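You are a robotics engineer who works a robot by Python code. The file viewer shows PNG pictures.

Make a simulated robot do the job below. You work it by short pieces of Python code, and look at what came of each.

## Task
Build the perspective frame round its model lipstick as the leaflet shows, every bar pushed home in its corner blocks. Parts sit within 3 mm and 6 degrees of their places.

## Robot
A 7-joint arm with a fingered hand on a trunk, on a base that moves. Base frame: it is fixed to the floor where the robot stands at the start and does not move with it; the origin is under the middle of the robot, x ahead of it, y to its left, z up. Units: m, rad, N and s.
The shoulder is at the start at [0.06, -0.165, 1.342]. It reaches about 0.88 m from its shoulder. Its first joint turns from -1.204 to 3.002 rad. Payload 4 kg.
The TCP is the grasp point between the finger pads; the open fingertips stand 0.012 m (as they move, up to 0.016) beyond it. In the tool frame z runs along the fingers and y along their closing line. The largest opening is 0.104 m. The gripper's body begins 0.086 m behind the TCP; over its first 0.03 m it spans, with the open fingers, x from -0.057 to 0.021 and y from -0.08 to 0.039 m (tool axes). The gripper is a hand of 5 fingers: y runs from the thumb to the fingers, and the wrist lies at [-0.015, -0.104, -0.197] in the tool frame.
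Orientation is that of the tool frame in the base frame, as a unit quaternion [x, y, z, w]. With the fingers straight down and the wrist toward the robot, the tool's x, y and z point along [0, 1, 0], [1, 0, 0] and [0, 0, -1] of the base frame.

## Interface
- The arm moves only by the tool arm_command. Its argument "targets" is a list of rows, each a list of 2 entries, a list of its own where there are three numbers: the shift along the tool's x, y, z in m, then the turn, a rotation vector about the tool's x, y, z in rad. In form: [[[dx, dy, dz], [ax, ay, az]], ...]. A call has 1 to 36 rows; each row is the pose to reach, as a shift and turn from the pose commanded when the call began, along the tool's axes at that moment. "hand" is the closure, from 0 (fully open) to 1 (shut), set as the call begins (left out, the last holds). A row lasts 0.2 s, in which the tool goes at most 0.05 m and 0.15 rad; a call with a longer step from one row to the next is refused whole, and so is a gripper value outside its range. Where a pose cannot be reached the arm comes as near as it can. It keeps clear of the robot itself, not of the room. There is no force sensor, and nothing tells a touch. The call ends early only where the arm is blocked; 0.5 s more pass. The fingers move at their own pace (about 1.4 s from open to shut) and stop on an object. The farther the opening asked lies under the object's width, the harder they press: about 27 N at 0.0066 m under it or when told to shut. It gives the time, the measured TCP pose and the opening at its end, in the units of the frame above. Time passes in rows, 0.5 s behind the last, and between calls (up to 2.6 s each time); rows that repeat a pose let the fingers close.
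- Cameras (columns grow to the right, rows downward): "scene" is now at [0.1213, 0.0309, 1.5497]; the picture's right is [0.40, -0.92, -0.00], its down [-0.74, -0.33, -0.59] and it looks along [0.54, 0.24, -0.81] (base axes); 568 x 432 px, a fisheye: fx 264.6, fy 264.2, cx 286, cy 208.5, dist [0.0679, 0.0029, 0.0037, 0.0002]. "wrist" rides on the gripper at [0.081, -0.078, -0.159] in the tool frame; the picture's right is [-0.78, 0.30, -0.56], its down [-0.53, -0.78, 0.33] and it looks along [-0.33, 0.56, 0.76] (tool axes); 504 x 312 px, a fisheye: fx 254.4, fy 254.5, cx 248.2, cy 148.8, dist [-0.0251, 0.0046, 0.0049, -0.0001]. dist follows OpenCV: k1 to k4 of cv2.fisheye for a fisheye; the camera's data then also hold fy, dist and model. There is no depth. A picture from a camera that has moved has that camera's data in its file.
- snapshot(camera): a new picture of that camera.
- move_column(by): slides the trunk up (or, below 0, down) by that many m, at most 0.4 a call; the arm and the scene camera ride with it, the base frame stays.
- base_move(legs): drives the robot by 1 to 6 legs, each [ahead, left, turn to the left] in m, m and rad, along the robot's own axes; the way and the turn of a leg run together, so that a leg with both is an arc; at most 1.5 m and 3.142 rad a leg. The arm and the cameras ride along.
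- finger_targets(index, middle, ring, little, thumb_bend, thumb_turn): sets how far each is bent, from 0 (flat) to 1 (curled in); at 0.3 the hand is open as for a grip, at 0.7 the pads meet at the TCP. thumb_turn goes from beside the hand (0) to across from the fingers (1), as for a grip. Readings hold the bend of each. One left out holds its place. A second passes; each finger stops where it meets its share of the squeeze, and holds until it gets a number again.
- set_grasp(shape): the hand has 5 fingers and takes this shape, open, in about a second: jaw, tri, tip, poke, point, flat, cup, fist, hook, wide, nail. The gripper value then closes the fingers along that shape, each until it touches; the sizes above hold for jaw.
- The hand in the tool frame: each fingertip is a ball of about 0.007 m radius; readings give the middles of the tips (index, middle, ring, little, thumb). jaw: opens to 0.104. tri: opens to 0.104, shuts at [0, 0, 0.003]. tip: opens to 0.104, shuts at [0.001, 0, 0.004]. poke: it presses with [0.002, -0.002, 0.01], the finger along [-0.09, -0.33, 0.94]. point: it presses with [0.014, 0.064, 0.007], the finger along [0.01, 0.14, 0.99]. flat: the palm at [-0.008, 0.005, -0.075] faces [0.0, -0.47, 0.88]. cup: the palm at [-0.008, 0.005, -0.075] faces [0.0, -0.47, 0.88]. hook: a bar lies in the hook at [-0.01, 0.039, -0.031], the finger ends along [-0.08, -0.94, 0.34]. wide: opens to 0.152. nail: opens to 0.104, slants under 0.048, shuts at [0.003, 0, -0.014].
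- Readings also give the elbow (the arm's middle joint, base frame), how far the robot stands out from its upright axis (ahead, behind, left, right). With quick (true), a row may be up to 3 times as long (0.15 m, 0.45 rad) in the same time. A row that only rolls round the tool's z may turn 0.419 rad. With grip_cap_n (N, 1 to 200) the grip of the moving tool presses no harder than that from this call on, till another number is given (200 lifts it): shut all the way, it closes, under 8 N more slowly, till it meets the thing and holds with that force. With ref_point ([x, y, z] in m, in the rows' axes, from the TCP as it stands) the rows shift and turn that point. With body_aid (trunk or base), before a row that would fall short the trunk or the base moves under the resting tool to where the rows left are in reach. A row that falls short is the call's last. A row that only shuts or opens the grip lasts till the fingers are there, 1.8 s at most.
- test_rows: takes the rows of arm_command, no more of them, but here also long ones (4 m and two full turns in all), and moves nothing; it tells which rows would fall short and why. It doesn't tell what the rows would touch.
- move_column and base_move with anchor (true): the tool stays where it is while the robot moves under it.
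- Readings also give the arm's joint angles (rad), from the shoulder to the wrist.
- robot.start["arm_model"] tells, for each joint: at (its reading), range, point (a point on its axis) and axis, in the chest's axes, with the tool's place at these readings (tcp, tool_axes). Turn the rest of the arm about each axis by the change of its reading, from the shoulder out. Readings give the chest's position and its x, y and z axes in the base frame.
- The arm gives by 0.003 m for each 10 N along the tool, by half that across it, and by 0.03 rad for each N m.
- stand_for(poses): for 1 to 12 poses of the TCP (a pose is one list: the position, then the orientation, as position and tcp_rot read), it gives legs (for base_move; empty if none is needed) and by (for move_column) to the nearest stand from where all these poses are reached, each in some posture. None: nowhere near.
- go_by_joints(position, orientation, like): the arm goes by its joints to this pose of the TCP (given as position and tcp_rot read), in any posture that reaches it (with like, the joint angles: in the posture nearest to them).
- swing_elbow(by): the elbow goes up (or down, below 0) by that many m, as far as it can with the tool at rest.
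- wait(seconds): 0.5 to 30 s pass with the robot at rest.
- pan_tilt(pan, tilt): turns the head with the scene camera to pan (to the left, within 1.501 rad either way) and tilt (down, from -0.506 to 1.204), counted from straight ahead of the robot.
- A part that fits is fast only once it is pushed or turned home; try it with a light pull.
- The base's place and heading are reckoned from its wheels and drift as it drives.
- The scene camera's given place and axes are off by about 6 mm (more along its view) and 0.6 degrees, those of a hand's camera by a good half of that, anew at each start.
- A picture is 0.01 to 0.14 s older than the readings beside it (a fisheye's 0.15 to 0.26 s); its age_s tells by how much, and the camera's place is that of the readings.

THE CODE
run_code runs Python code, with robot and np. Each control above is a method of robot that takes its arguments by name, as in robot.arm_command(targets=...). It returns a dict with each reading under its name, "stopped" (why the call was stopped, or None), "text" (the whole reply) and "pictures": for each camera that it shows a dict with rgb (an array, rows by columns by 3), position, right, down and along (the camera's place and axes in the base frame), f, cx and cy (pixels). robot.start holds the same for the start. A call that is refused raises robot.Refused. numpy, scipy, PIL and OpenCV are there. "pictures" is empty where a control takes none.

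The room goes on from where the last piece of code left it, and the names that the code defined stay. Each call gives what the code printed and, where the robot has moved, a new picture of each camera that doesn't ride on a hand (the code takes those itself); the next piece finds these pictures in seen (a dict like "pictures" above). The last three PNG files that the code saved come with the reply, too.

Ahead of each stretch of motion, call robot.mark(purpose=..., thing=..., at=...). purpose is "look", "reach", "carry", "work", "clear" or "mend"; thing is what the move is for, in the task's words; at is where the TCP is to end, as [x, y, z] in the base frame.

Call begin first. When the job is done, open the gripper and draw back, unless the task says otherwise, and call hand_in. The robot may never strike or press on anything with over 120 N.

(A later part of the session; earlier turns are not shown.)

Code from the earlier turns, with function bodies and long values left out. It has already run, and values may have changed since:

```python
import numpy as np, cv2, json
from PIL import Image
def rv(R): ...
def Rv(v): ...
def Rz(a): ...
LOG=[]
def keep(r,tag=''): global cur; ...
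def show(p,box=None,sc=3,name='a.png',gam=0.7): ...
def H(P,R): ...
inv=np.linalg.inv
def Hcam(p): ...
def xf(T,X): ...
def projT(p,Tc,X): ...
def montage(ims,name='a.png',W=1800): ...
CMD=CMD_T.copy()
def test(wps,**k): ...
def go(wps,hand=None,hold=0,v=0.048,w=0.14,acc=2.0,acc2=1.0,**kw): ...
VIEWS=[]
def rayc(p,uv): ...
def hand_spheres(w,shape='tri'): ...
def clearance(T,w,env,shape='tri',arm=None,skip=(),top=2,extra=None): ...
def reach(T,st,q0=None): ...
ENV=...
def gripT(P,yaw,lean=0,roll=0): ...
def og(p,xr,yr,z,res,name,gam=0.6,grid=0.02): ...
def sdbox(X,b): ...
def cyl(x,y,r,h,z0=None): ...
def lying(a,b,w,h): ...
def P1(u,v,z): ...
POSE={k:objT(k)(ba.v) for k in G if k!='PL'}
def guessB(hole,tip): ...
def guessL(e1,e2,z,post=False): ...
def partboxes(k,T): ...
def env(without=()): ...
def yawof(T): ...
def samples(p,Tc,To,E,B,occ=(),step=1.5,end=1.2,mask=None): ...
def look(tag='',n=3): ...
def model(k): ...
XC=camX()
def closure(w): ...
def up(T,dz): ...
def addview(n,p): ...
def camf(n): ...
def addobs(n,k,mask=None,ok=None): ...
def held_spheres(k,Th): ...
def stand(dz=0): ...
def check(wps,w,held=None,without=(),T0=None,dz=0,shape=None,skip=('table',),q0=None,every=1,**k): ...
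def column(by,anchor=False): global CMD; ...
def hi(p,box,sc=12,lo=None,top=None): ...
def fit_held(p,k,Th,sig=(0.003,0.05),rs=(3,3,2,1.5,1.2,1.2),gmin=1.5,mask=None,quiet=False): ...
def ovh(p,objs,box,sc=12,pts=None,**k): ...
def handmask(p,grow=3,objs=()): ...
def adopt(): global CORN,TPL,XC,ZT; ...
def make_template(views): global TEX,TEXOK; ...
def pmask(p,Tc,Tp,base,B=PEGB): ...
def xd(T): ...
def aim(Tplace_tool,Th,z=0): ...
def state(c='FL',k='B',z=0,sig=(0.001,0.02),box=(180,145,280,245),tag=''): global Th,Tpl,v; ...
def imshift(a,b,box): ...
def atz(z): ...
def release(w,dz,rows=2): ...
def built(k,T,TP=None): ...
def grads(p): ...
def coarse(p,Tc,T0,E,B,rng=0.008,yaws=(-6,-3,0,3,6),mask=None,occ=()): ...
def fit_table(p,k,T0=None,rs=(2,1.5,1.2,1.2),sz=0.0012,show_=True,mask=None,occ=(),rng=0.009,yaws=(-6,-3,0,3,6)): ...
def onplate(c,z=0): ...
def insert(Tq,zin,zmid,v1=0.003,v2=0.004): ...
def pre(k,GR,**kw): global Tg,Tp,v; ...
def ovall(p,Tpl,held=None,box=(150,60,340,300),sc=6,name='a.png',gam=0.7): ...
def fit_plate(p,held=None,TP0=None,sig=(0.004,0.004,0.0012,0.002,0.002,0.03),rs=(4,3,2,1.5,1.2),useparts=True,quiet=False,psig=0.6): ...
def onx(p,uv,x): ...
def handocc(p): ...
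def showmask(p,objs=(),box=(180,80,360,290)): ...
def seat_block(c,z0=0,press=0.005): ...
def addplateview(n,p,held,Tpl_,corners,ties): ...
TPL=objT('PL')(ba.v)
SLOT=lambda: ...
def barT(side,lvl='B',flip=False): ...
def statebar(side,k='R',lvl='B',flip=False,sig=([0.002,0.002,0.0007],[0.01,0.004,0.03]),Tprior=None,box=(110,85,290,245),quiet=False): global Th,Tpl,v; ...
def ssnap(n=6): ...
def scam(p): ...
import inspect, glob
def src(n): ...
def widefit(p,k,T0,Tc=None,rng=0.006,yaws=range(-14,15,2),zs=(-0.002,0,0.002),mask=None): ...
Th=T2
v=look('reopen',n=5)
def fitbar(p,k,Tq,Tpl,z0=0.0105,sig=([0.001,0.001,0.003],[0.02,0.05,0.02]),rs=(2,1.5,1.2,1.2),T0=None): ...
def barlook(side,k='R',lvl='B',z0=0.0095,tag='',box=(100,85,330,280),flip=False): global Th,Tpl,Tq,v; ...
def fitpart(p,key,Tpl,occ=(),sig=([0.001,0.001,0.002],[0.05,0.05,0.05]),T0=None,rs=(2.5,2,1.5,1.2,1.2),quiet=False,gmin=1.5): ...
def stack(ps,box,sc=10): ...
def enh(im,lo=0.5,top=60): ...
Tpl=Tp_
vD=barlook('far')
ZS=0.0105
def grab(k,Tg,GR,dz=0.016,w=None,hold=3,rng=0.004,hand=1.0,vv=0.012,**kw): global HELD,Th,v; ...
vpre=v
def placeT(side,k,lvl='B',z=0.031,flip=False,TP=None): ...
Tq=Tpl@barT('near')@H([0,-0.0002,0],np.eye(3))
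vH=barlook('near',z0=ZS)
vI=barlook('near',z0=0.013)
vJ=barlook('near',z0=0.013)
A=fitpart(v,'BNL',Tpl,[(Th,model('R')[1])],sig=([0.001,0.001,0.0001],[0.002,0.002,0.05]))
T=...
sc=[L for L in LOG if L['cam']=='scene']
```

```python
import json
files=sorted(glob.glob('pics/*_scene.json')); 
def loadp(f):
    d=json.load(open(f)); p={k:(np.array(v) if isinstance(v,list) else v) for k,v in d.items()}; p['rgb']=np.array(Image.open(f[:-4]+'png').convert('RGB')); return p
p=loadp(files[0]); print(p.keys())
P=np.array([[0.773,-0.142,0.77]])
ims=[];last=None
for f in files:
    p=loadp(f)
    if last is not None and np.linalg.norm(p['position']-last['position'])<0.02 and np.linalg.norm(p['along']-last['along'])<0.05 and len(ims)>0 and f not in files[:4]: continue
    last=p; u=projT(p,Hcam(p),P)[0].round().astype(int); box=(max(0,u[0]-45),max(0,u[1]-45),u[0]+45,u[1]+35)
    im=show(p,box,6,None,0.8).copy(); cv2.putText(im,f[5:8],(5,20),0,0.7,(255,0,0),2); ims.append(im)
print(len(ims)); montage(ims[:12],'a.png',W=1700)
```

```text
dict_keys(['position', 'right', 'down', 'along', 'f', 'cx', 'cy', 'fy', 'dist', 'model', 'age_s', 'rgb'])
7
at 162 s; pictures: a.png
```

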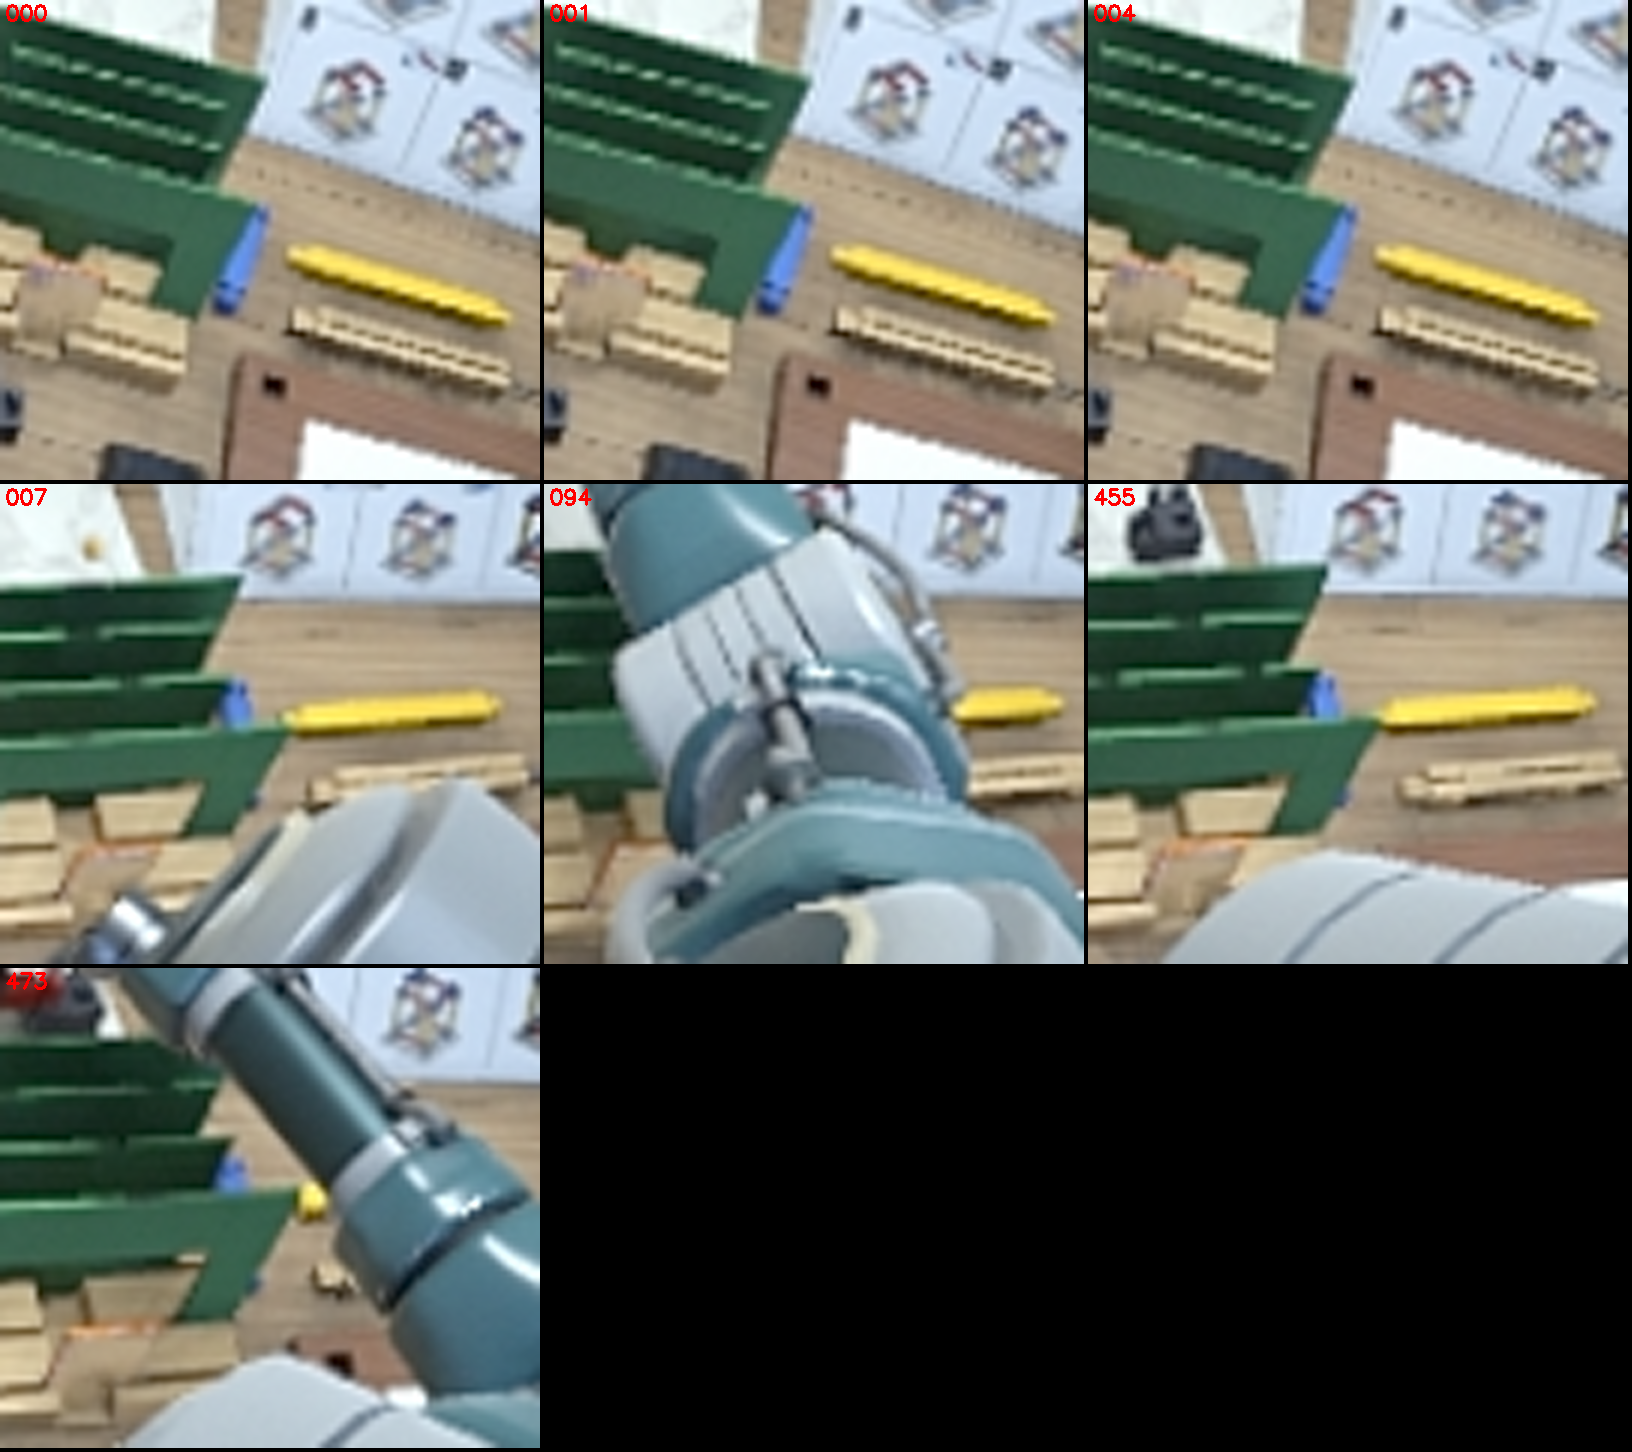

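```python
def avgp(names):
    ps=[loadp('pics/%s.json'%n) for n in names]; p=ps[0]; p['avg']=np.mean([q['rgb'].astype(np.float32) for q in ps],0); return p
print([f[5:8] for f in files])
pa=avgp(['000_scene']); pb=avgp(['007_scene']); pc=avgp(['455_scene'])
def grid(p,box,sc,gam=0.6,step=10):
    im=show(p,box,sc,None,gam).copy()
    for x in range((box[0]//step+1)*step,box[2],step):
        X=int((x-box[0]+.5)*sc); cv2.line(im,(X,0),(X,8),(255,0,0),1); cv2.putText(im,str(x),(X-12,22),0,0.45,(255,0,0),1)
        for y in range((box[1]//step+1)*step,box[3],step): cv2.circle(im,(X,int((y-box[1]+.5)*sc)),1,(255,0,0),-1)
    for y in range((box[1]//step+1)*step,box[3],step):
        Y=int((y-box[1]+.5)*sc); cv2.putText(im,str(y),(0,Y+4),0,0.45,(255,0,0),1)
    return im
for p,n in ((pa,'a.png'),(pb,'b.png'),(pc,'c.png')):
    u=projT(p,Hcam(p),np.array([[0.76,-0.05,0.83]]))[0].round().astype(int); box=(u[0]-55,u[1]-40,u[0]+50,u[1]+50); print(box)
    Image.fromarray(grid(p,box,11)).save(n)
```

```text
['000', '001', '004', '007', '009', '015', '022', '029', '041', '055', '061', '067', '073', '079', '086', '088', '094', '109', '116', '123', '130', '137', '144', '151', '158', '166', '173', '181', '184', '190', '198', '205', '212', '225', '232', '240', '247', '266', '273', '281', '288', '307', '309', '315', '324', '332', '333', '334', '335', '336', '337', '338', '345', '352', '358', '359', '360', '361', '362', '363', '371', '372', '373', '374', '375', '376', '377', '386', '394', '402', '403', '404', '405', '406', '407', '408', '416', '425', '433', '434', '435', '436', '437', '438', '439', '447', '455', '464', '473', '480', '487', '496', '504', '512', '520']
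(np.int64(325), np.int64(163), np.int64(430), np.int64(253))
(np.int64(313), np.int64(198), np.int64(418), np.int64(288))
(np.int64(315), np.int64(193), np.int64(420), np.int64(283))
at 162 s; pictures: a.png, b.png, c.png
```

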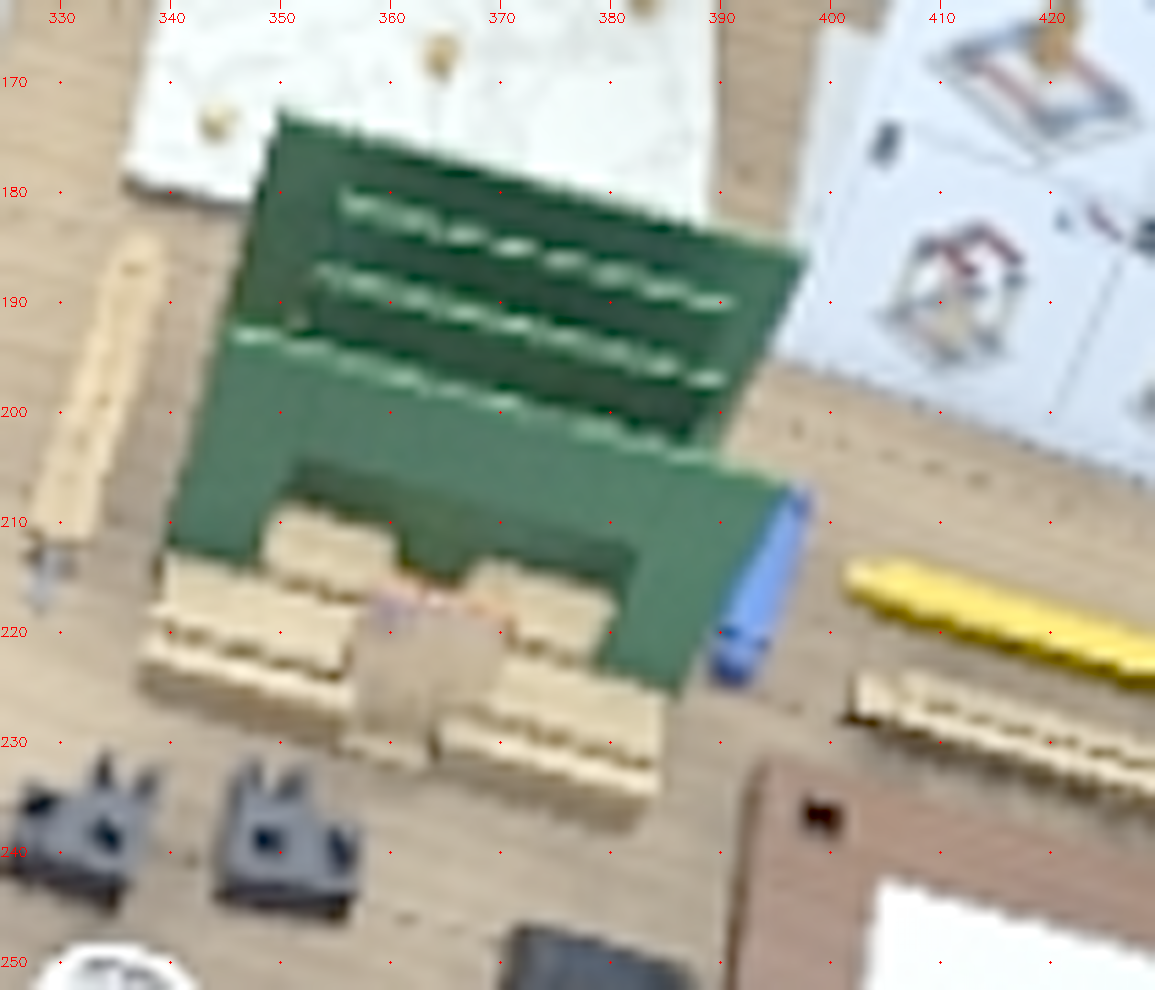

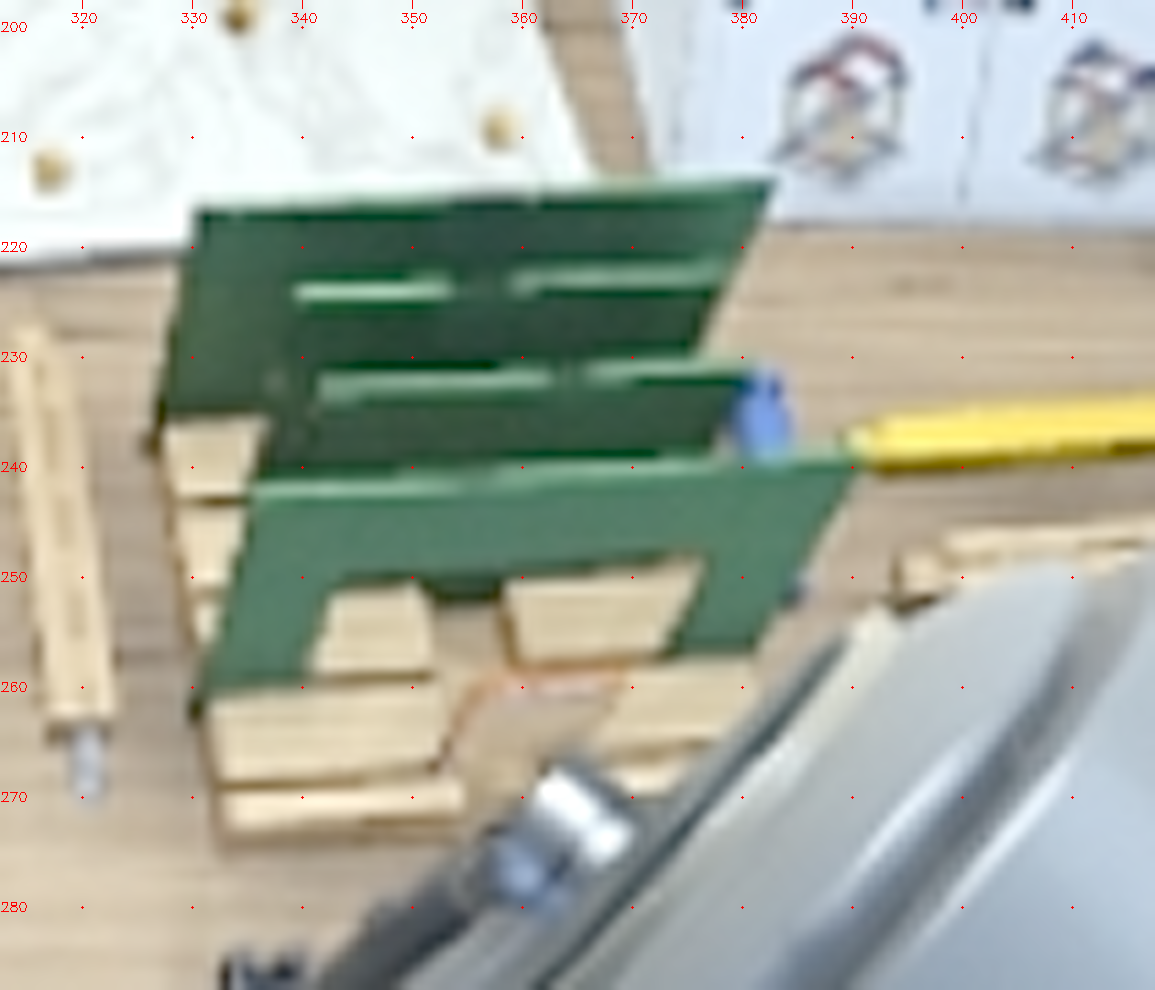

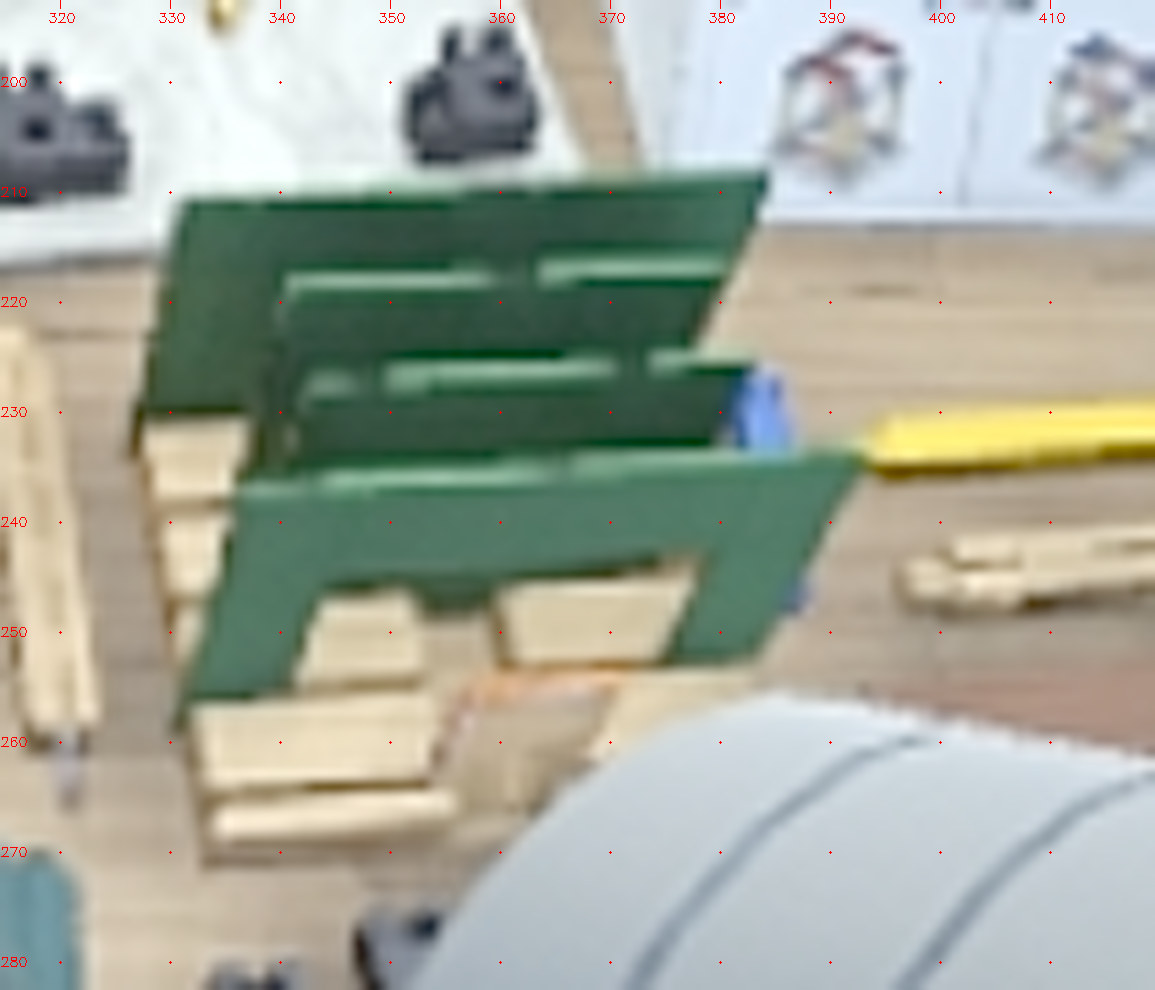

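```python
cor={'a':(pa,[((349.8,172.5),(398,185.8)),((355.5,180.8),(391.2,190)),((353.3,187),(390.5,197)),((345.3,192.5),(396,206.3))]),
'b':(pb,[((330,216.3),(383,213.8)),((339.3,224.2),(378.5,222)),((341.5,232.5),(381.3,230.8)),((335.3,242),(390.8,239.2))]),
'c':(pc,[((330.8,210.3),(384.5,208)),((340.5,218.3),(380.3,216.3)),((342.3,227.3),(383,225.2)),((336,237.2),(393.2,234))])}
def rays(p,uv,Tc=None):
    Tc=scam(p) if Tc is None else Tc; return Tc[:3,3],rayc(p,np.atleast_2d(np.array(uv,float)))@Tc[:3,:3].T
def hitz(p,uv,z,Tc=None):
    o,d=rays(p,uv,Tc); return o+d*((z-o[2])/d[:,2])[:,None]
def triang(obs):
    A=np.zeros((3,3));b=np.zeros(3)
    for o,d in obs: d=d/np.linalg.norm(d); M=np.eye(3)-np.outer(d,d); A+=M; b+=M@o
    return np.linalg.solve(A,b)
PAN=[]
for i in range(4):
    for j in range(2):
        print(i,j,[hitz(p,c[i][j],0.891)[0,:2].round(4).tolist() for p,c in cor.values()],triang([(rays(p,c[i][j])[0],rays(p,c[i][j])[1][0]) for p,c in cor.values()]).round(4))
    PAN.append([np.mean([hitz(p,c[i][j],0.891)[0] for p,c in (cor['b'],cor['c'])],0) for j in range(2)])
print('U4 ends top',hitz(pa,[(396.8,207.3),(391.2,222.5)],0.773).round(4),hitz(pc,[(384,226.3)],0.773).round(4),hitz(pb,[(382,231.7)],0.773).round(4))
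print('rack right top',hitz(pa,[(384.8,226),(384.3,234)],0.788).round(4))
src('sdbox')
```

```text
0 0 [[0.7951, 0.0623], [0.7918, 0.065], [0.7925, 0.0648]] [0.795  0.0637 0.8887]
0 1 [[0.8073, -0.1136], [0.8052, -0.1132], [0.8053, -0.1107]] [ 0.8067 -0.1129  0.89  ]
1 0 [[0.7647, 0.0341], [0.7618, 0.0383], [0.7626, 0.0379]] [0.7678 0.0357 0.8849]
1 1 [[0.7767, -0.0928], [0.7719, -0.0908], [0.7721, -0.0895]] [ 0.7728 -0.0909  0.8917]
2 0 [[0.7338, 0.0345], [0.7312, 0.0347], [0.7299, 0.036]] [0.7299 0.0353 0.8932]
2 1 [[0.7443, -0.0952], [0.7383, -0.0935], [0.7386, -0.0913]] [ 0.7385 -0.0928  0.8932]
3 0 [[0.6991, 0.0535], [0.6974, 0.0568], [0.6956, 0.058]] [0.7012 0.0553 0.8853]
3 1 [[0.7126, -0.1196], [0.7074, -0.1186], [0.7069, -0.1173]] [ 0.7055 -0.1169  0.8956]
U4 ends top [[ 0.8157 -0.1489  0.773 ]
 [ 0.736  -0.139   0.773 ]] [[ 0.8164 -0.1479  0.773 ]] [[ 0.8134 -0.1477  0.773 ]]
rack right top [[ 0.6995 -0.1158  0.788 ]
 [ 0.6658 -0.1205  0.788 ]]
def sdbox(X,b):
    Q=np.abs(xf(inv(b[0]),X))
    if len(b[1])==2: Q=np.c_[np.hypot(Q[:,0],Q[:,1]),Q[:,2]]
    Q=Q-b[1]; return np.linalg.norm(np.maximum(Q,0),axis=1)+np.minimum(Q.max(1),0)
at 162 s; pictures: none, as the robot has not moved
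```

```python
GREEN=ENV['green']
for i,(a,c) in enumerate(PAN):
    m=(a+c)/2; L=np.linalg.norm(a-c)/2; ENV['pan%d'%i]=(H([m[0],m[1],0.8245],Rz(4.5)),np.array([0.003,L+0.001,0.067]))
ENV['rack']=(H([0.733,-0.027,0.773],Rz(4.5)),np.array([0.083,0.086,0.0155]))
POSE['U4']=H([0.7755,-0.1435,0.758],Rz(173.6))
def ev(T,w,without,cz=None,skip=('table','plate','green'),top=3,st=None,q0=None,held=None,shape='tri'):
    st=stand(0 if cz is None else cz-cur['chest position'][2]) if st is None else st
    q,ep,er,pts,m=reach(T,st,q0); return 'yaw %d err %.0f marg %.2f'%(yawof(T),ep*1e3,m),q.round(1).tolist(),clearance(T,w,env(without),shape,arm=pts,skip=skip,top=top,extra=None if held is None else held_spheres(*held))
print('U3')
for roll in (-3,-8,-13):
  for lean in (0,):
    for dy in (0,0.003):
        G=gripT([0,dy,0.0135],-90,lean,roll); print(roll,lean,dy,ev(POSE['U3']@G,0.024,['U3']))
    print('   place',ev(TPL@barT('right')@H([0,0,ZS],np.eye(3))@gripT([0,0,0.0135],90,lean,roll),0.024,['U3']))
print('U4')
for roll in (-3,-10,-16):
  for lean in (0,15):
    for dy in (0.003,):
        G=gripT([0,dy,0.0135],-90,lean,roll); print(roll,lean,dy,ev(POSE['U4']@G,0.023,['U4']))
    print('   place',ev(TPL@barT('left')@H([0,0,ZS],np.eye(3))@gripT([0,0,0.0135],-90,lean,roll),0.024,['U4']))
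```

```text
U3
-3 0 0 ('yaw -88 err 0 marg 0.14', [0.4, -0.3, 0.6, 1.5, -1.1, -1.8, 1.7], [(-8, 'wp2', 'tip'), (55, 'wp3', 'finger'), (62, 'CO', 'camera')])
-3 0 0.003 ('yaw -88 err 0 marg 0.14', [0.4, -0.3, 0.6, 1.5, -1.1, -1.8, 1.7], [(-5, 'wp2', 'tip'), (58, 'wp3', 'finger'), (62, 'CO', 'camera')])
   place ('yaw -82 err 0 marg 0.47', [0.7, 0.6, 0.7, 0.5, -0.8, -1.3, 1.5], [(13, 'BNRa', 'curled'), (13, 'BNRb', 'curled'), (15, 'BFRb', 'tip')])
-8 0 0 ('yaw -88 err 0 marg 0.14', [0.4, -0.3, 0.6, 1.4, -1.2, -1.8, 1.7], [(-6, 'wp2', 'tip'), (57, 'CO', 'camera'), (58, 'wp3', 'finger')])
-8 0 0.003 ('yaw -88 err 0 marg 0.14', [0.4, -0.3, 0.6, 1.4, -1.2, -1.8, 1.7], [(-4, 'wp2', 'tip'), (57, 'CO', 'camera'), (61, 'wp3', 'finger')])
   place ('yaw -82 err 0 marg 0.45', [0.7, 0.6, 0.7, 0.5, -0.9, -1.3, 1.6], [(14, 'BNRa', 'curled'), (14, 'BNRb', 'curled'), (16, 'BFRb', 'tip')])
-13 0 0 ('yaw -88 err 0 marg 0.15', [0.4, -0.3, 0.6, 1.3, -1.3, -1.8, 1.8], [(-3, 'wp2', 'tip'), (52, 'CO', 'camera'), (63, 'wp3', 'finger')])
-13 0 0.003 ('yaw -88 err 0 marg 0.15', [0.4, -0.3, 0.6, 1.3, -1.3, -1.8, 1.8], [(-2, 'wp2', 'tip'), (52, 'CO', 'camera'), (61, 'Y2b', 'thumb')])
   place ('yaw -82 err 0 marg 0.39', [0.7, 0.6, 0.6, 0.4, -1.0, -1.3, 1.7], [(14, 'BNRa', 'curled'), (15, 'BNRb', 'curled'), (16, 'BFRb', 'tip')])
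U4
-3 0 0.003 ('yaw 83 err 0 marg 0.48', [-0.4, 0.9, 0.8, 0.8, 1.6, -1.5, -1.9], [(-7, 'rack', 'finger'), (-2, 'pan1', 'finger'), (-1, 'pan0', 'curled')])
   place ('yaw 97 err 29 marg 0.37', [0.7, 0.9, -0.0, 0.4, 1.4, -1.5, -1.8], [(13, 'BFLa', 'curled'), (13, 'BFLb', 'curled'), (16, 'BNLb', 'tip')])
-3 15 0.003 ('yaw 84 err 0 marg 0.61', [-0.5, 0.7, 1.0, 1.1, 1.5, -1.4, -2.0], [(-10, 'rack', 'finger'), (-1, 'pan0', 'curled'), (-1, 'pan1', 'finger')])
   place ('yaw 98 err 0 marg 0.50', [0.5, 0.9, 0.1, 0.5, 1.5, -1.3, -2.0], [(15, 'BFLa', 'tip'), (17, 'BNLb', 'tip'), (25, 'BFLb', 'curled')])
-10 0 0.003 ('yaw 83 err 0 marg 0.40', [-0.3, 0.9, 0.8, 0.6, 1.6, -1.6, -2.0], [(-3, 'rack', 'tip'), (2, 'Y4b', 'tip'), (2, 'pan1', 'finger')])
   place ('yaw 97 err 40 marg 0.37', [0.6, 0.9, 0.0, 0.4, 1.5, -1.5, -1.9], [(14, 'BFLa', 'curled'), (15, 'BFLb', 'curled'), (16, 'BNLb', 'tip')])
-10 15 0.003 ('yaw 86 err 0 marg 0.52', [-0.4, 0.7, 1.0, 0.9, 1.6, -1.5, -2.1], [(-5, 'rack', 'finger'), (2, 'Y4b', 'tip'), (3, 'pan1', 'finger')])
   place ('yaw 99 err 1 marg 0.09', [0.8, 0.9, 0.1, 0.1, 1.4, -1.4, -2.3], [(16, 'BFLa', 'tip'), (16, 'BNLb', 'tip'), (26, 'pan0', 'camera')])
-16 0 0.003 ('yaw 83 err 0 marg 0.16', [-0.1, 1.0, 0.8, 0.2, 1.5, -1.7, -2.3], [(-1, 'rack', 'tip'), (2, 'Y4a', 'tip'), (2, 'Y4b', 'tip')])
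   place ('yaw 97 err 50 marg 0.37', [0.6, 0.9, 0.0, 0.4, 1.6, -1.5, -1.9], [(15, 'BFLa', 'curled'), (16, 'BFLb', 'curled'), (16, 'BNLb', 'tip')])
-16 15 0.003 ('yaw 87 err 0 marg 0.44', [-0.4, 0.8, 1.0, 0.7, 1.7, -1.6, -2.2], [(-2, 'rack', 'tip'), (1, 'Y4b', 'tip'), (3, 'Y4a', 'tip')])
   place ('yaw 101 err 21 marg 0.35', [0.5, 0.9, 0.1, 0.4, 1.7, -1.4, -2.2], [(15, 'BNLb', 'tip'), (16, 'BFLa', 'tip'), (23, 'pan0', 'camera')])
at 162 s; pictures: none, as the robot has not moved
```

```python
def hitx(p,uv,x):
    o,d=rays(p,uv,XC); return (o+d*((x-o[0])/d[:,0])[:,None])[0]*1000
print(vD['rd']['fingertips'])
for n,uv in (('dip',(245.9,147.6)),('pip',(266.2,127.1)),('thumb ip',(235.9,218.7))):
    print(n,[hitx(vD,uv,x).round(1).tolist() for x in ((0.016,0.018,0.020) if n!='thumb ip' else (0.007,0.009,0.011))])
im=show(vD,(200,90,330,250),7,None,0.6).copy(); S,N=hand_spheres(0.0235)
for s,n in zip(S,N):
    if n in('tip','finger','thumb'):
        c=xf(inv(XC),s[None,:3]); u=projT(vD,np.eye(4),c)[0]; cv2.circle(im,tuple(((u-[200,90]+.5)*7).round().astype(int).tolist()),int(7*vD['f']*s[3]/np.linalg.norm(c)),(0,255,0),1)
Image.fromarray(im).save('a.png')
show(vpre,(200,30,340,170),7,'b.png',0.7)
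```

```text
[[0.0084, 0.019, 0.0038], [-0.0091, 0.0194, 0.0041], [-0.025, -0.0062, -0.056], [-0.0366, -0.0089, -0.0609], [0.0, -0.0206, 0.0026]]
dip [[16.0, 28.8, -6.1], [18.0, 25.3, -10.8], [20.0, 21.9, -15.5]]
pip [[16.0, 38.8, -27.9], [18.0, 35.1, -31.9], [20.0, 31.3, -36.0]]
thumb ip [[7.0, -28.5, -12.5], [9.0, -30.0, -16.4], [11.0, -31.4, -20.4]]
at 162 s; pictures: a.png, b.png
```

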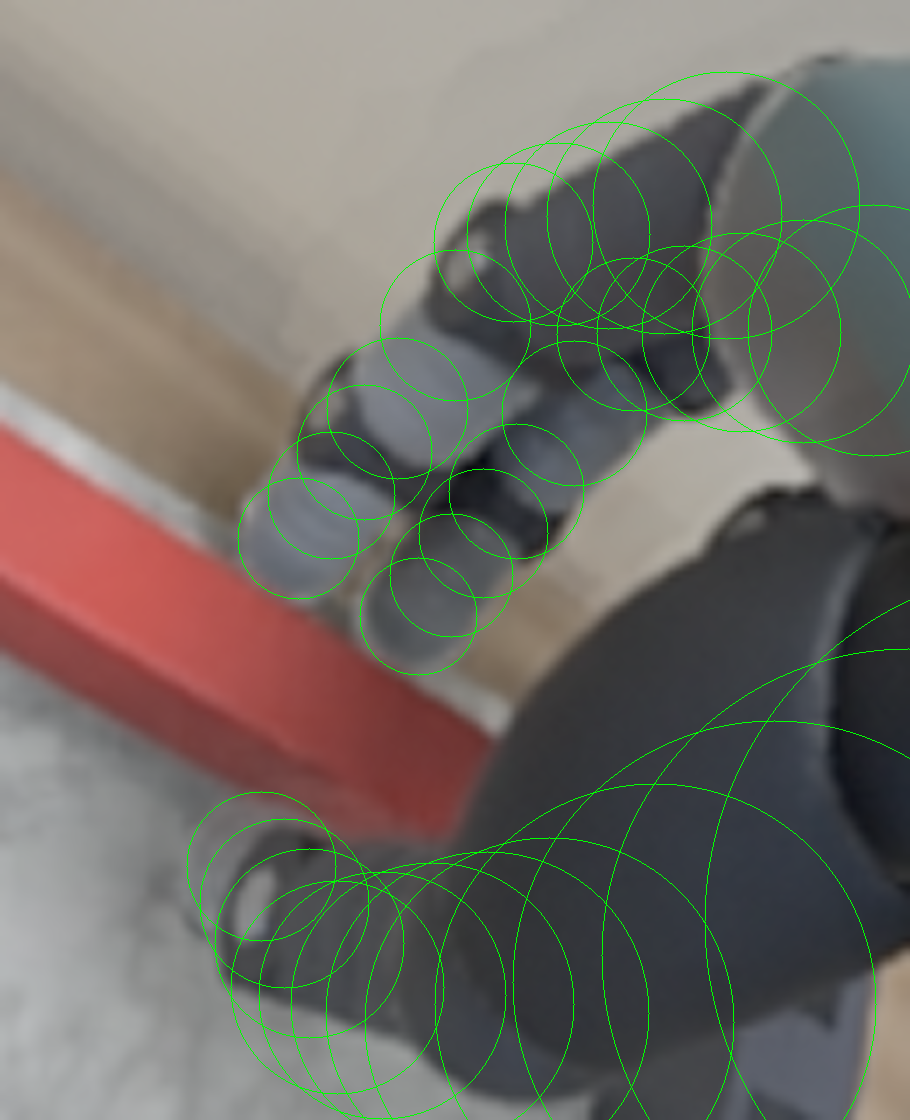

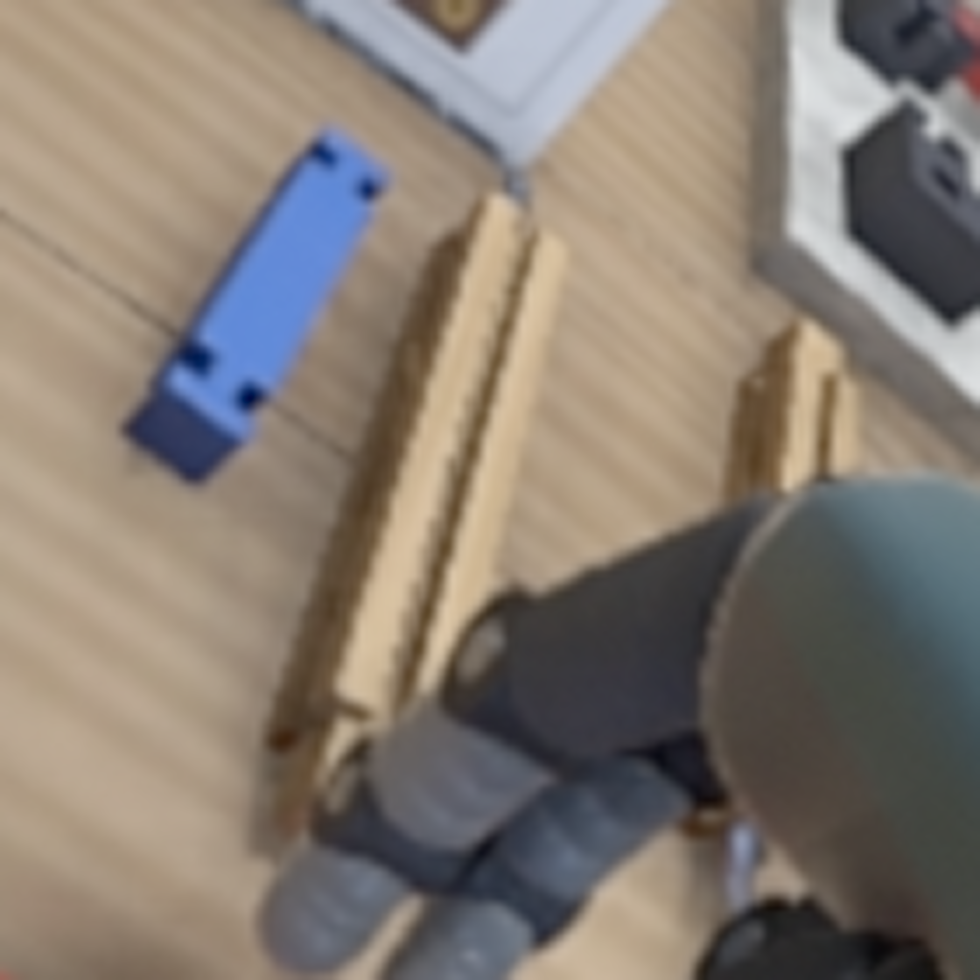

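```python
Tc=vpre['T']@XC
T=vpre['T']@fit_table(vpre,'U3',rng=0.005,yaws=(-3,0,3)); print(xd(T)); U3T=T
for n,uv,z in (('left bottom',[(238.1,133.8),(249.5,96),(261,66.6)],0.758),('left top',[(247.2,127.5),(269,57.8)],0.776),('right top',[(270.5,112),(280.8,65)],0.776)):
    P=hitz(vpre,uv,z,Tc); print(n,P.round(4).tolist(),(xf(inv(T),P)*1000).round(1).tolist())
for p in VIEWS:
    Tc=p['T']@XC; u=projT(p,Tc,np.array([[0.72,0.2,0.76]]))[0]; Q=xf(inv(Tc),np.array([[0.72,0.2,0.76]]))[0]
    if 20<u[0]<300 and 10<u[1]<300 and Q[2]>0: print(p['k'],p['tag'],u.round(),np.linalg.norm(Q).round(2))
```

```text
U3 moved [ 1.   0.6  1.   0.  -0.   0.2] sd [0.88 0.13 0.69] [(125, 126, 0.19)]
[ 7.1956e+02  2.1030e+02  7.5908e+02  4.0000e-02 -1.0000e-02  1.2500e+00]
left bottom [[0.6496, 0.1737, 0.758], [0.7074, 0.181, 0.758], [0.7709, 0.1855, 0.758]] [[-70.7, -35.1, -1.0], [-12.8, -29.0, -1.1], [50.7, -25.9, -1.1]]
left top [[0.6478, 0.1739, 0.776], [0.7729, 0.1864, 0.776]] [[-72.5, -34.8, 17.0], [52.8, -25.0, 16.9]]
right top [[0.688, 0.1564, 0.776], [0.7789, 0.1669, 0.776]] [[-32.7, -53.2, 17.0], [58.3, -44.6, 16.9]]
Traceback (most recent call last):
  File "code119", line 6, in <module>
    Tc=p['T']@XC; u=projT(p,Tc,np.array([[0.72,0.2,0.76]]))[0]; Q=xf(inv(Tc),np.array([[0.72,0.2,0.76]]))[0]
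       ~^^^^^
KeyError: 'T'
at 162 s; pictures: a.png
```

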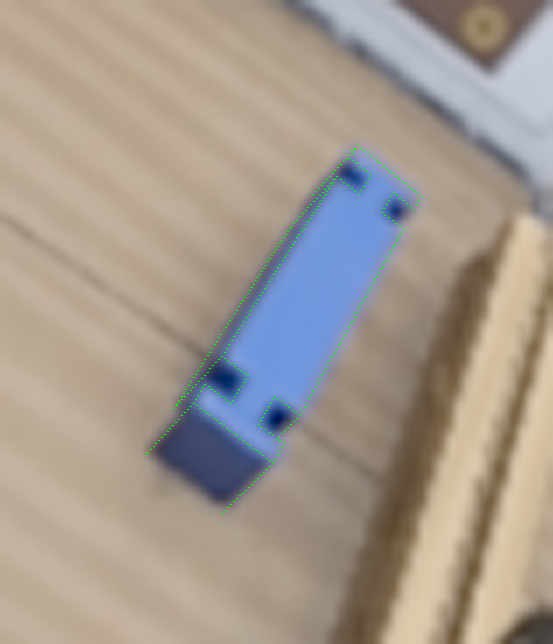

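```python
show(vD,(225,105,300,190),14,'a.png',0.5)
for n,uv,x in (('mid dip',(271.4,162.0),-0.009),('idx dip',(250.0,151.0),0.0087),('idx pip',(272.5,132),0.0095),('mid pip',(293,141),-0.008),('idx tip',(242.5,167),0.0084),('mid tip',(259,177.5),-0.009)):
    print(n,hitx(vD,uv,x).round(1))
```

```text
mid dip [-9.  30.4 -7.4]
idx dip [ 8.7 33.1  0.6]
idx pip [  9.5  39.  -27.5]
mid pip [ -8.   41.  -31.2]
idx tip [ 8.4 18.5  4.1]
mid tip [-9.  18.8  4.4]
at 162 s; pictures: a.png
```

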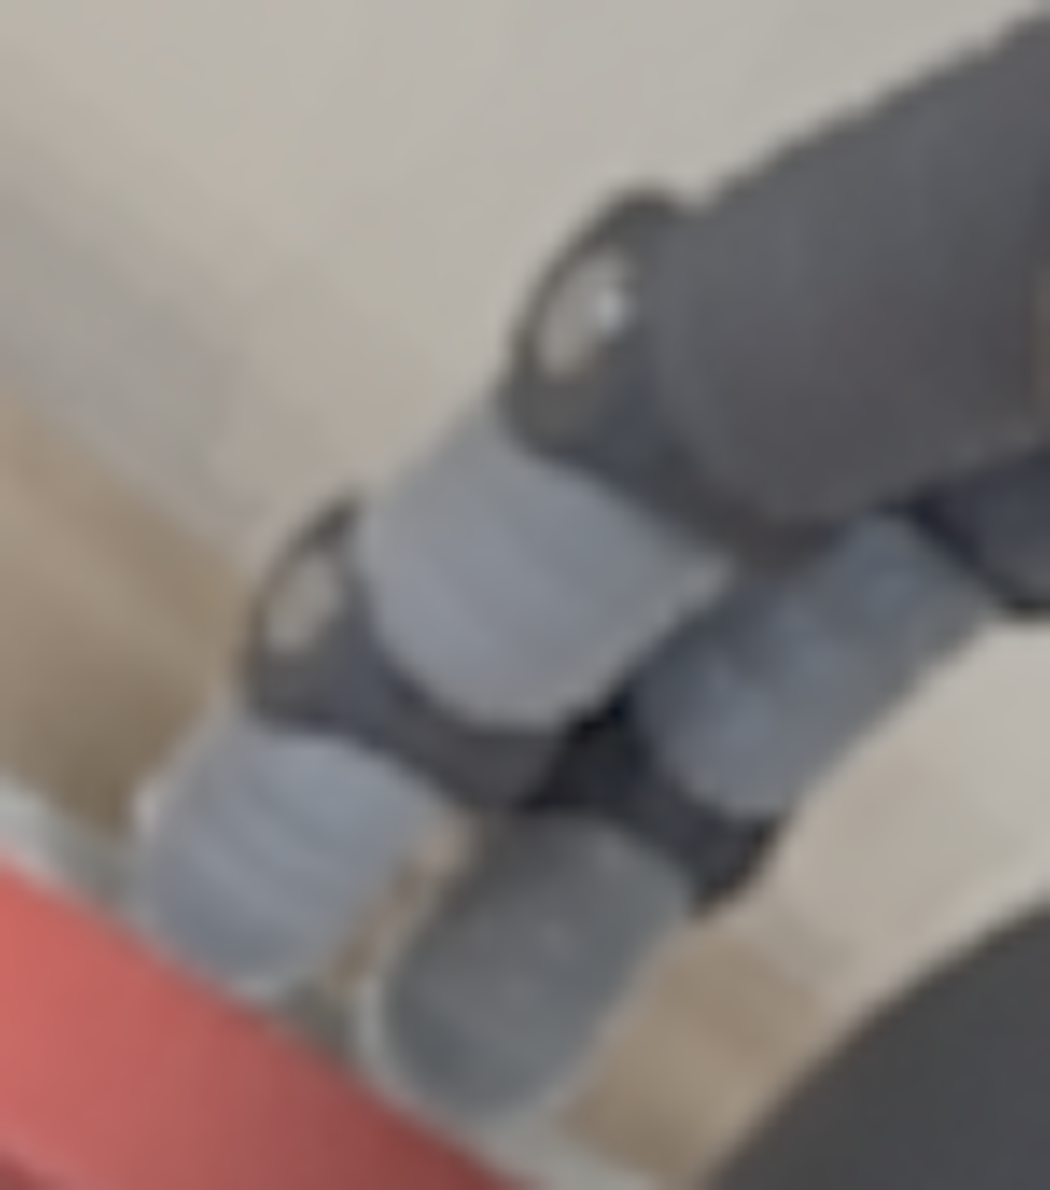

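```python
POSE['U3']=H([0.7196,0.2103,0.7585],Rz(1.25))
ENV['wp2']=(H([0.7125,0.1712,0.7675],Rz(5.7)),np.array([0.082,0.0095,0.0095]))
for lean in (6,10,14):
  for roll in (0,3):
    G=gripT([0,0.002,0.013],90,lean,roll); print(lean,roll,'pick',ev(POSE['U3']@G,0.024,['U3'],top=2))
    for cz in (1.254,1.22):
        print('    place',cz,ev(TPL@barT('left')@H([0,0,0.031],np.eye(3))@gripT([0,0,0.013],-90,lean,roll),0.024,['U3'],cz=cz,top=1),ev(TPL@barT('left')@H([0,0,ZS-0.006],np.eye(3))@gripT([0,0,0.013],-90,lean,roll),0.024,['U3'],cz=cz,top=2))
print('U2')
for lean in (-10,-13,-16):
    G=gripT([0.005,0,0.013],90,lean,-2.6); print(lean,ev(POSE['U2']@G,0.03,['U2']))
    print('    place',ev(TPL@barT('right')@H([0,0,ZS],np.eye(3))@G,0.024,['U2']))
```

```text
6 0 pick ('yaw 91 err 0 marg 0.81', [-0.3, 0.9, -0.0, 1.7, 1.3, -0.8, -0.9], [(-2, 'wp2', 'tip'), (36, 'pan3', 'wrist')])
    place 1.254 ('yaw 97 err 0 marg 0.25', [0.8, 0.9, 0.1, 0.3, 1.2, -1.4, -1.9], [(20, 'BFLa', 'tip')]) ('yaw 97 err 8 marg 0.19', [0.8, 0.9, -0.0, 0.2, 1.3, -1.4, -2.0], [(9, 'BFLa', 'curled'), (11, 'BFLb', 'curled')])
    place 1.22 ('yaw 97 err 0 marg 0.49', [0.7, 0.9, -0.1, 0.5, 1.4, -1.4, -1.8], [(20, 'BFLa', 'tip')]) ('yaw 97 err 0 marg 0.33', [0.7, 0.9, -0.1, 0.4, 1.4, -1.4, -1.9], [(9, 'BFLa', 'curled'), (11, 'BFLb', 'curled')])
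6 3 pick ('yaw 90 err 0 marg 0.80', [-0.2, 1.0, -0.1, 1.7, 1.3, -0.8, -0.8], [(-2, 'wp2', 'tip'), (46, 'pan3', 'wrist')])
    place 1.254 ('yaw 96 err 0 marg 0.38', [0.7, 0.9, -0.1, 0.4, 1.4, -1.4, -1.8], [(19, 'BFLa', 'tip')]) ('yaw 96 err 2 marg 0.09', [0.9, 0.8, 0.1, 0.1, 1.0, -1.3, -2.0], [(9, 'BFLa', 'curled'), (11, 'BFLb', 'curled')])
    place 1.22 ('yaw 96 err 0 marg 0.56', [0.6, 1.0, -0.1, 0.6, 1.4, -1.4, -1.7], [(19, 'BFLa', 'tip')]) ('yaw 96 err 0 marg 0.43', [0.7, 0.9, -0.1, 0.5, 1.4, -1.4, -1.8], [(9, 'BFLa', 'curled'), (11, 'BFLb', 'curled')])
10 0 pick ('yaw 91 err 0 marg 0.77', [-0.3, 1.0, -0.1, 1.7, 1.3, -0.7, -0.9], [(-3, 'wp2', 'tip'), (33, 'pan3', 'wrist')])
    place 1.254 ('yaw 97 err 0 marg 0.50', [0.6, 0.9, -0.0, 0.5, 1.4, -1.3, -1.9], [(20, 'BFLa', 'tip')]) ('yaw 97 err 0 marg 0.30', [0.7, 0.9, -0.0, 0.3, 1.4, -1.3, -2.0], [(11, 'BFLa', 'curled'), (15, 'BFLb', 'curled')])
    place 1.22 ('yaw 97 err 0 marg 0.64', [0.5, 1.0, -0.0, 0.7, 1.5, -1.4, -1.8], [(20, 'BFLa', 'tip')]) ('yaw 97 err 0 marg 0.54', [0.6, 0.9, -0.0, 0.6, 1.5, -1.3, -1.8], [(11, 'BFLa', 'curled'), (15, 'BFLb', 'curled')])
10 3 pick ('yaw 90 err 0 marg 0.75', [-0.3, 1.0, -0.1, 1.8, 1.2, -0.7, -0.8], [(-2, 'wp2', 'tip'), (43, 'pan3', 'wrist')])
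    place 1.254 ('yaw 96 err 0 marg 0.57', [0.5, 0.9, -0.1, 0.6, 1.4, -1.3, -1.8], [(20, 'BFLa', 'tip')]) ('yaw 96 err 0 marg 0.43', [0.6, 0.9, -0.1, 0.5, 1.4, -1.3, -1.9], [(11, 'BFLa', 'curled'), (14, 'BFLb', 'curled')])
    place 1.22 ('yaw 96 err 0 marg 0.66', [0.5, 1.0, -0.1, 0.7, 1.5, -1.3, -1.7], [(20, 'BFLa', 'tip')]) ('yaw 96 err 0 marg 0.61', [0.5, 0.9, -0.1, 0.6, 1.4, -1.3, -1.8], [(11, 'BFLa', 'curled'), (14, 'BFLb', 'curled')])
14 0 pick ('yaw 91 err 0 marg 0.73', [-0.3, 1.0, -0.1, 1.8, 1.2, -0.6, -0.8], [(-3, 'wp2', 'tip'), (32, 'pan3', 'wrist')])
    place 1.254 ('yaw 97 err 0 marg 0.64', [0.4, 0.9, 0.0, 0.7, 1.5, -1.3, -1.8], [(20, 'BNLb', 'tip')]) ('yaw 97 err 0 marg 0.52', [0.5, 0.9, 0.0, 0.6, 1.5, -1.3, -1.9], [(14, 'BFLa', 'curled'), (17, 'BNLb', 'tip')])
    place 1.22 ('yaw 97 err 0 marg 0.71', [0.4, 1.0, 0.0, 0.8, 1.5, -1.3, -1.7], [(20, 'BNLb', 'tip')]) ('yaw 97 err 0 marg 0.67', [0.4, 0.9, 0.0, 0.7, 1.5, -1.3, -1.8], [(14, 'BFLa', 'curled'), (17, 'BNLb', 'tip')])
14 3 pick ('yaw 90 err 0 marg 0.71', [-0.3, 1.0, -0.1, 1.8, 1.1, -0.7, -0.7], [(-2, 'wp2', 'tip'), (42, 'pan3', 'wrist')])
    place 1.254 ('yaw 96 err 0 marg 0.70', [0.4, 0.9, -0.0, 0.7, 1.5, -1.2, -1.8], [(20, 'BFLa', 'tip')]) ('yaw 96 err 0 marg 0.59', [0.5, 0.9, -0.0, 0.6, 1.4, -1.2, -1.9], [(13, 'BFLa', 'curled'), (17, 'BFLb', 'curled')])
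    place 1.22 ('yaw 96 err 0 marg 0.74', [0.4, 1.0, -0.0, 0.8, 1.5, -1.3, -1.7], [(20, 'BFLa', 'tip')]) ('yaw 96 err 0 marg 0.73', [0.4, 0.9, -0.0, 0.8, 1.5, -1.3, -1.8], [(13, 'BFLa', 'curled'), (17, 'BFLb', 'curled')])
U2
-10 ('yaw -9 err 0 marg 0.09', [0.6, -0.3, -0.6, 0.8, -0.6, -1.4, 1.8], [(1, 'B1a', 'finger'), (1, 'B1b', 'finger'), (3, 'left', 'camera')])
    place ('yaw -83 err 0 marg 0.76', [0.6, 0.5, 0.9, 0.9, -0.8, -1.3, 1.5], [(4, 'BNRa', 'curled'), (4, 'BNRb', 'curled'), (16, 'RBneara', 'curled')])
-13 ('yaw -9 err 0 marg 0.11', [0.6, -0.3, -0.6, 0.9, -0.6, -1.4, 1.8], [(1, 'B1a', 'finger'), (1, 'B1b', 'finger'), (12, 'left', 'camera')])
    place ('yaw -83 err 0 marg 0.79', [0.5, 0.4, 0.9, 0.9, -0.8, -1.2, 1.5], [(2, 'BNRa', 'curled'), (2, 'BNRb', 'curled'), (14, 'RBneara', 'curled')])
-16 ('yaw -9 err 0 marg 0.13', [0.6, -0.3, -0.6, 0.9, -0.6, -1.3, 1.8], [(1, 'B1a', 'finger'), (1, 'B1b', 'finger'), (22, 'left', 'camera')])
    place ('yaw -83 err 0 marg 0.81', [0.5, 0.4, 0.9, 1.0, -0.8, -1.2, 1.5], [(-1, 'BNRa', 'curled'), (-1, 'BNRb', 'curled'), (11, 'RBneara', 'curled')])
at 162 s; pictures: none, as the robot has not moved
```

```python
GR=gripT([0,0.0025,0.013],90,10,1)
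Tg=POSE['U3']@GR; Tpre=up(Tg,0.03)
def mid(A,B,f,z=None,P=None):
    T=H(A[:3,3]*(1-f)+B[:3,3]*f,A[:3,:3]@Rv(f*rv(A[:3,:3].T@B[:3,:3])))
    if P is not None: T[:3,3]=P
    if z is not None: T[2,3]=z
    return T
T0=up(CMD,0.007)
wps=[(up(T0,0.04),0.03),mid(T0,Tg,0.15,P=[0.885,0.05,0.915]),mid(T0,Tg,0.7,P=[0.79,0.17,0.905]),up(Tpre,0.035),(Tpre,0.025)]
check(wps,0.028,T0=T0,skip=('table','green'),w=0.028) if False else check(wps,0.028,T0=T0,skip=('table','green'))
```

```text
0:5 RBneara/tip | 1:12 RBneara/tip | 2:38 RBneara/tip | 3:46 pan0/thumb | 4:48 pan0/tip | 5:43 pan0/tip | 6:34 pan0/tip | 7:33 pan0/tip | 8:43 pan0/tip | 9:56 pan0/tip | 10:60 CO/curled | 11:69 CO/curled | 12:70 wp2/tip | 13:49 wp2/tip | 14:30 wp2/tip | 15:19 wp2/tip | 16:16 wp2/tip | joint margin 0.60 [-0.34  0.9   0.08  1.82  1.2  -0.87 -0.84]
at 162 s; pictures: none, as the robot has not moved
```

```python
robot.mark(purpose='clear',thing='near red bar',at=up(CMD,0.04)[:3,3].tolist())
release(0.028,0.007)
robot.mark(purpose='reach',thing='first blue bar',at=Tg[:3,3].tolist())
if test(wps): go(wps,hold=1)
Tg=pre('U3',GR)
```

```text
t 162.6 P [0.8966, 0.0098, 0.8046] yaw 8.6 z [ 0.041  0.002 -0.999] w 0.0283 q [-0.326, 0.813, 0.45, 1.459, 0.651, -0.848, 0.33] elb [0.4821, -0.1271, 1.0308] chest z 1.2526  
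   meas-cmd mm [-2.4  0.2  1.2] deg [-0.    0.16  0.14]
17 rows: ok
t 166.3 P [0.7171, 0.2132, 0.8021] yaw 90.9 z [ 0.172 -0.014 -0.985] w 0.0291 q [-0.351, 1.018, -0.003, 1.841, 1.241, -0.77, -0.778] elb [0.5192, -0.143, 1.0767] chest z 1.2535  
   meas-cmd mm [-2.4  0.4  0.6] deg [-0.02  0.14 -0.13]
U3 moved [-0.4 -1.8 -0.9 -0.   0.   0. ] sd [0.34 0.35 0.77] [(148, 151, 0.18)]
to go [  2.4  -1.4 -30.7   0.1  -0.1   0.1]
at 166 s; pictures: scene, a.png, b.png
```

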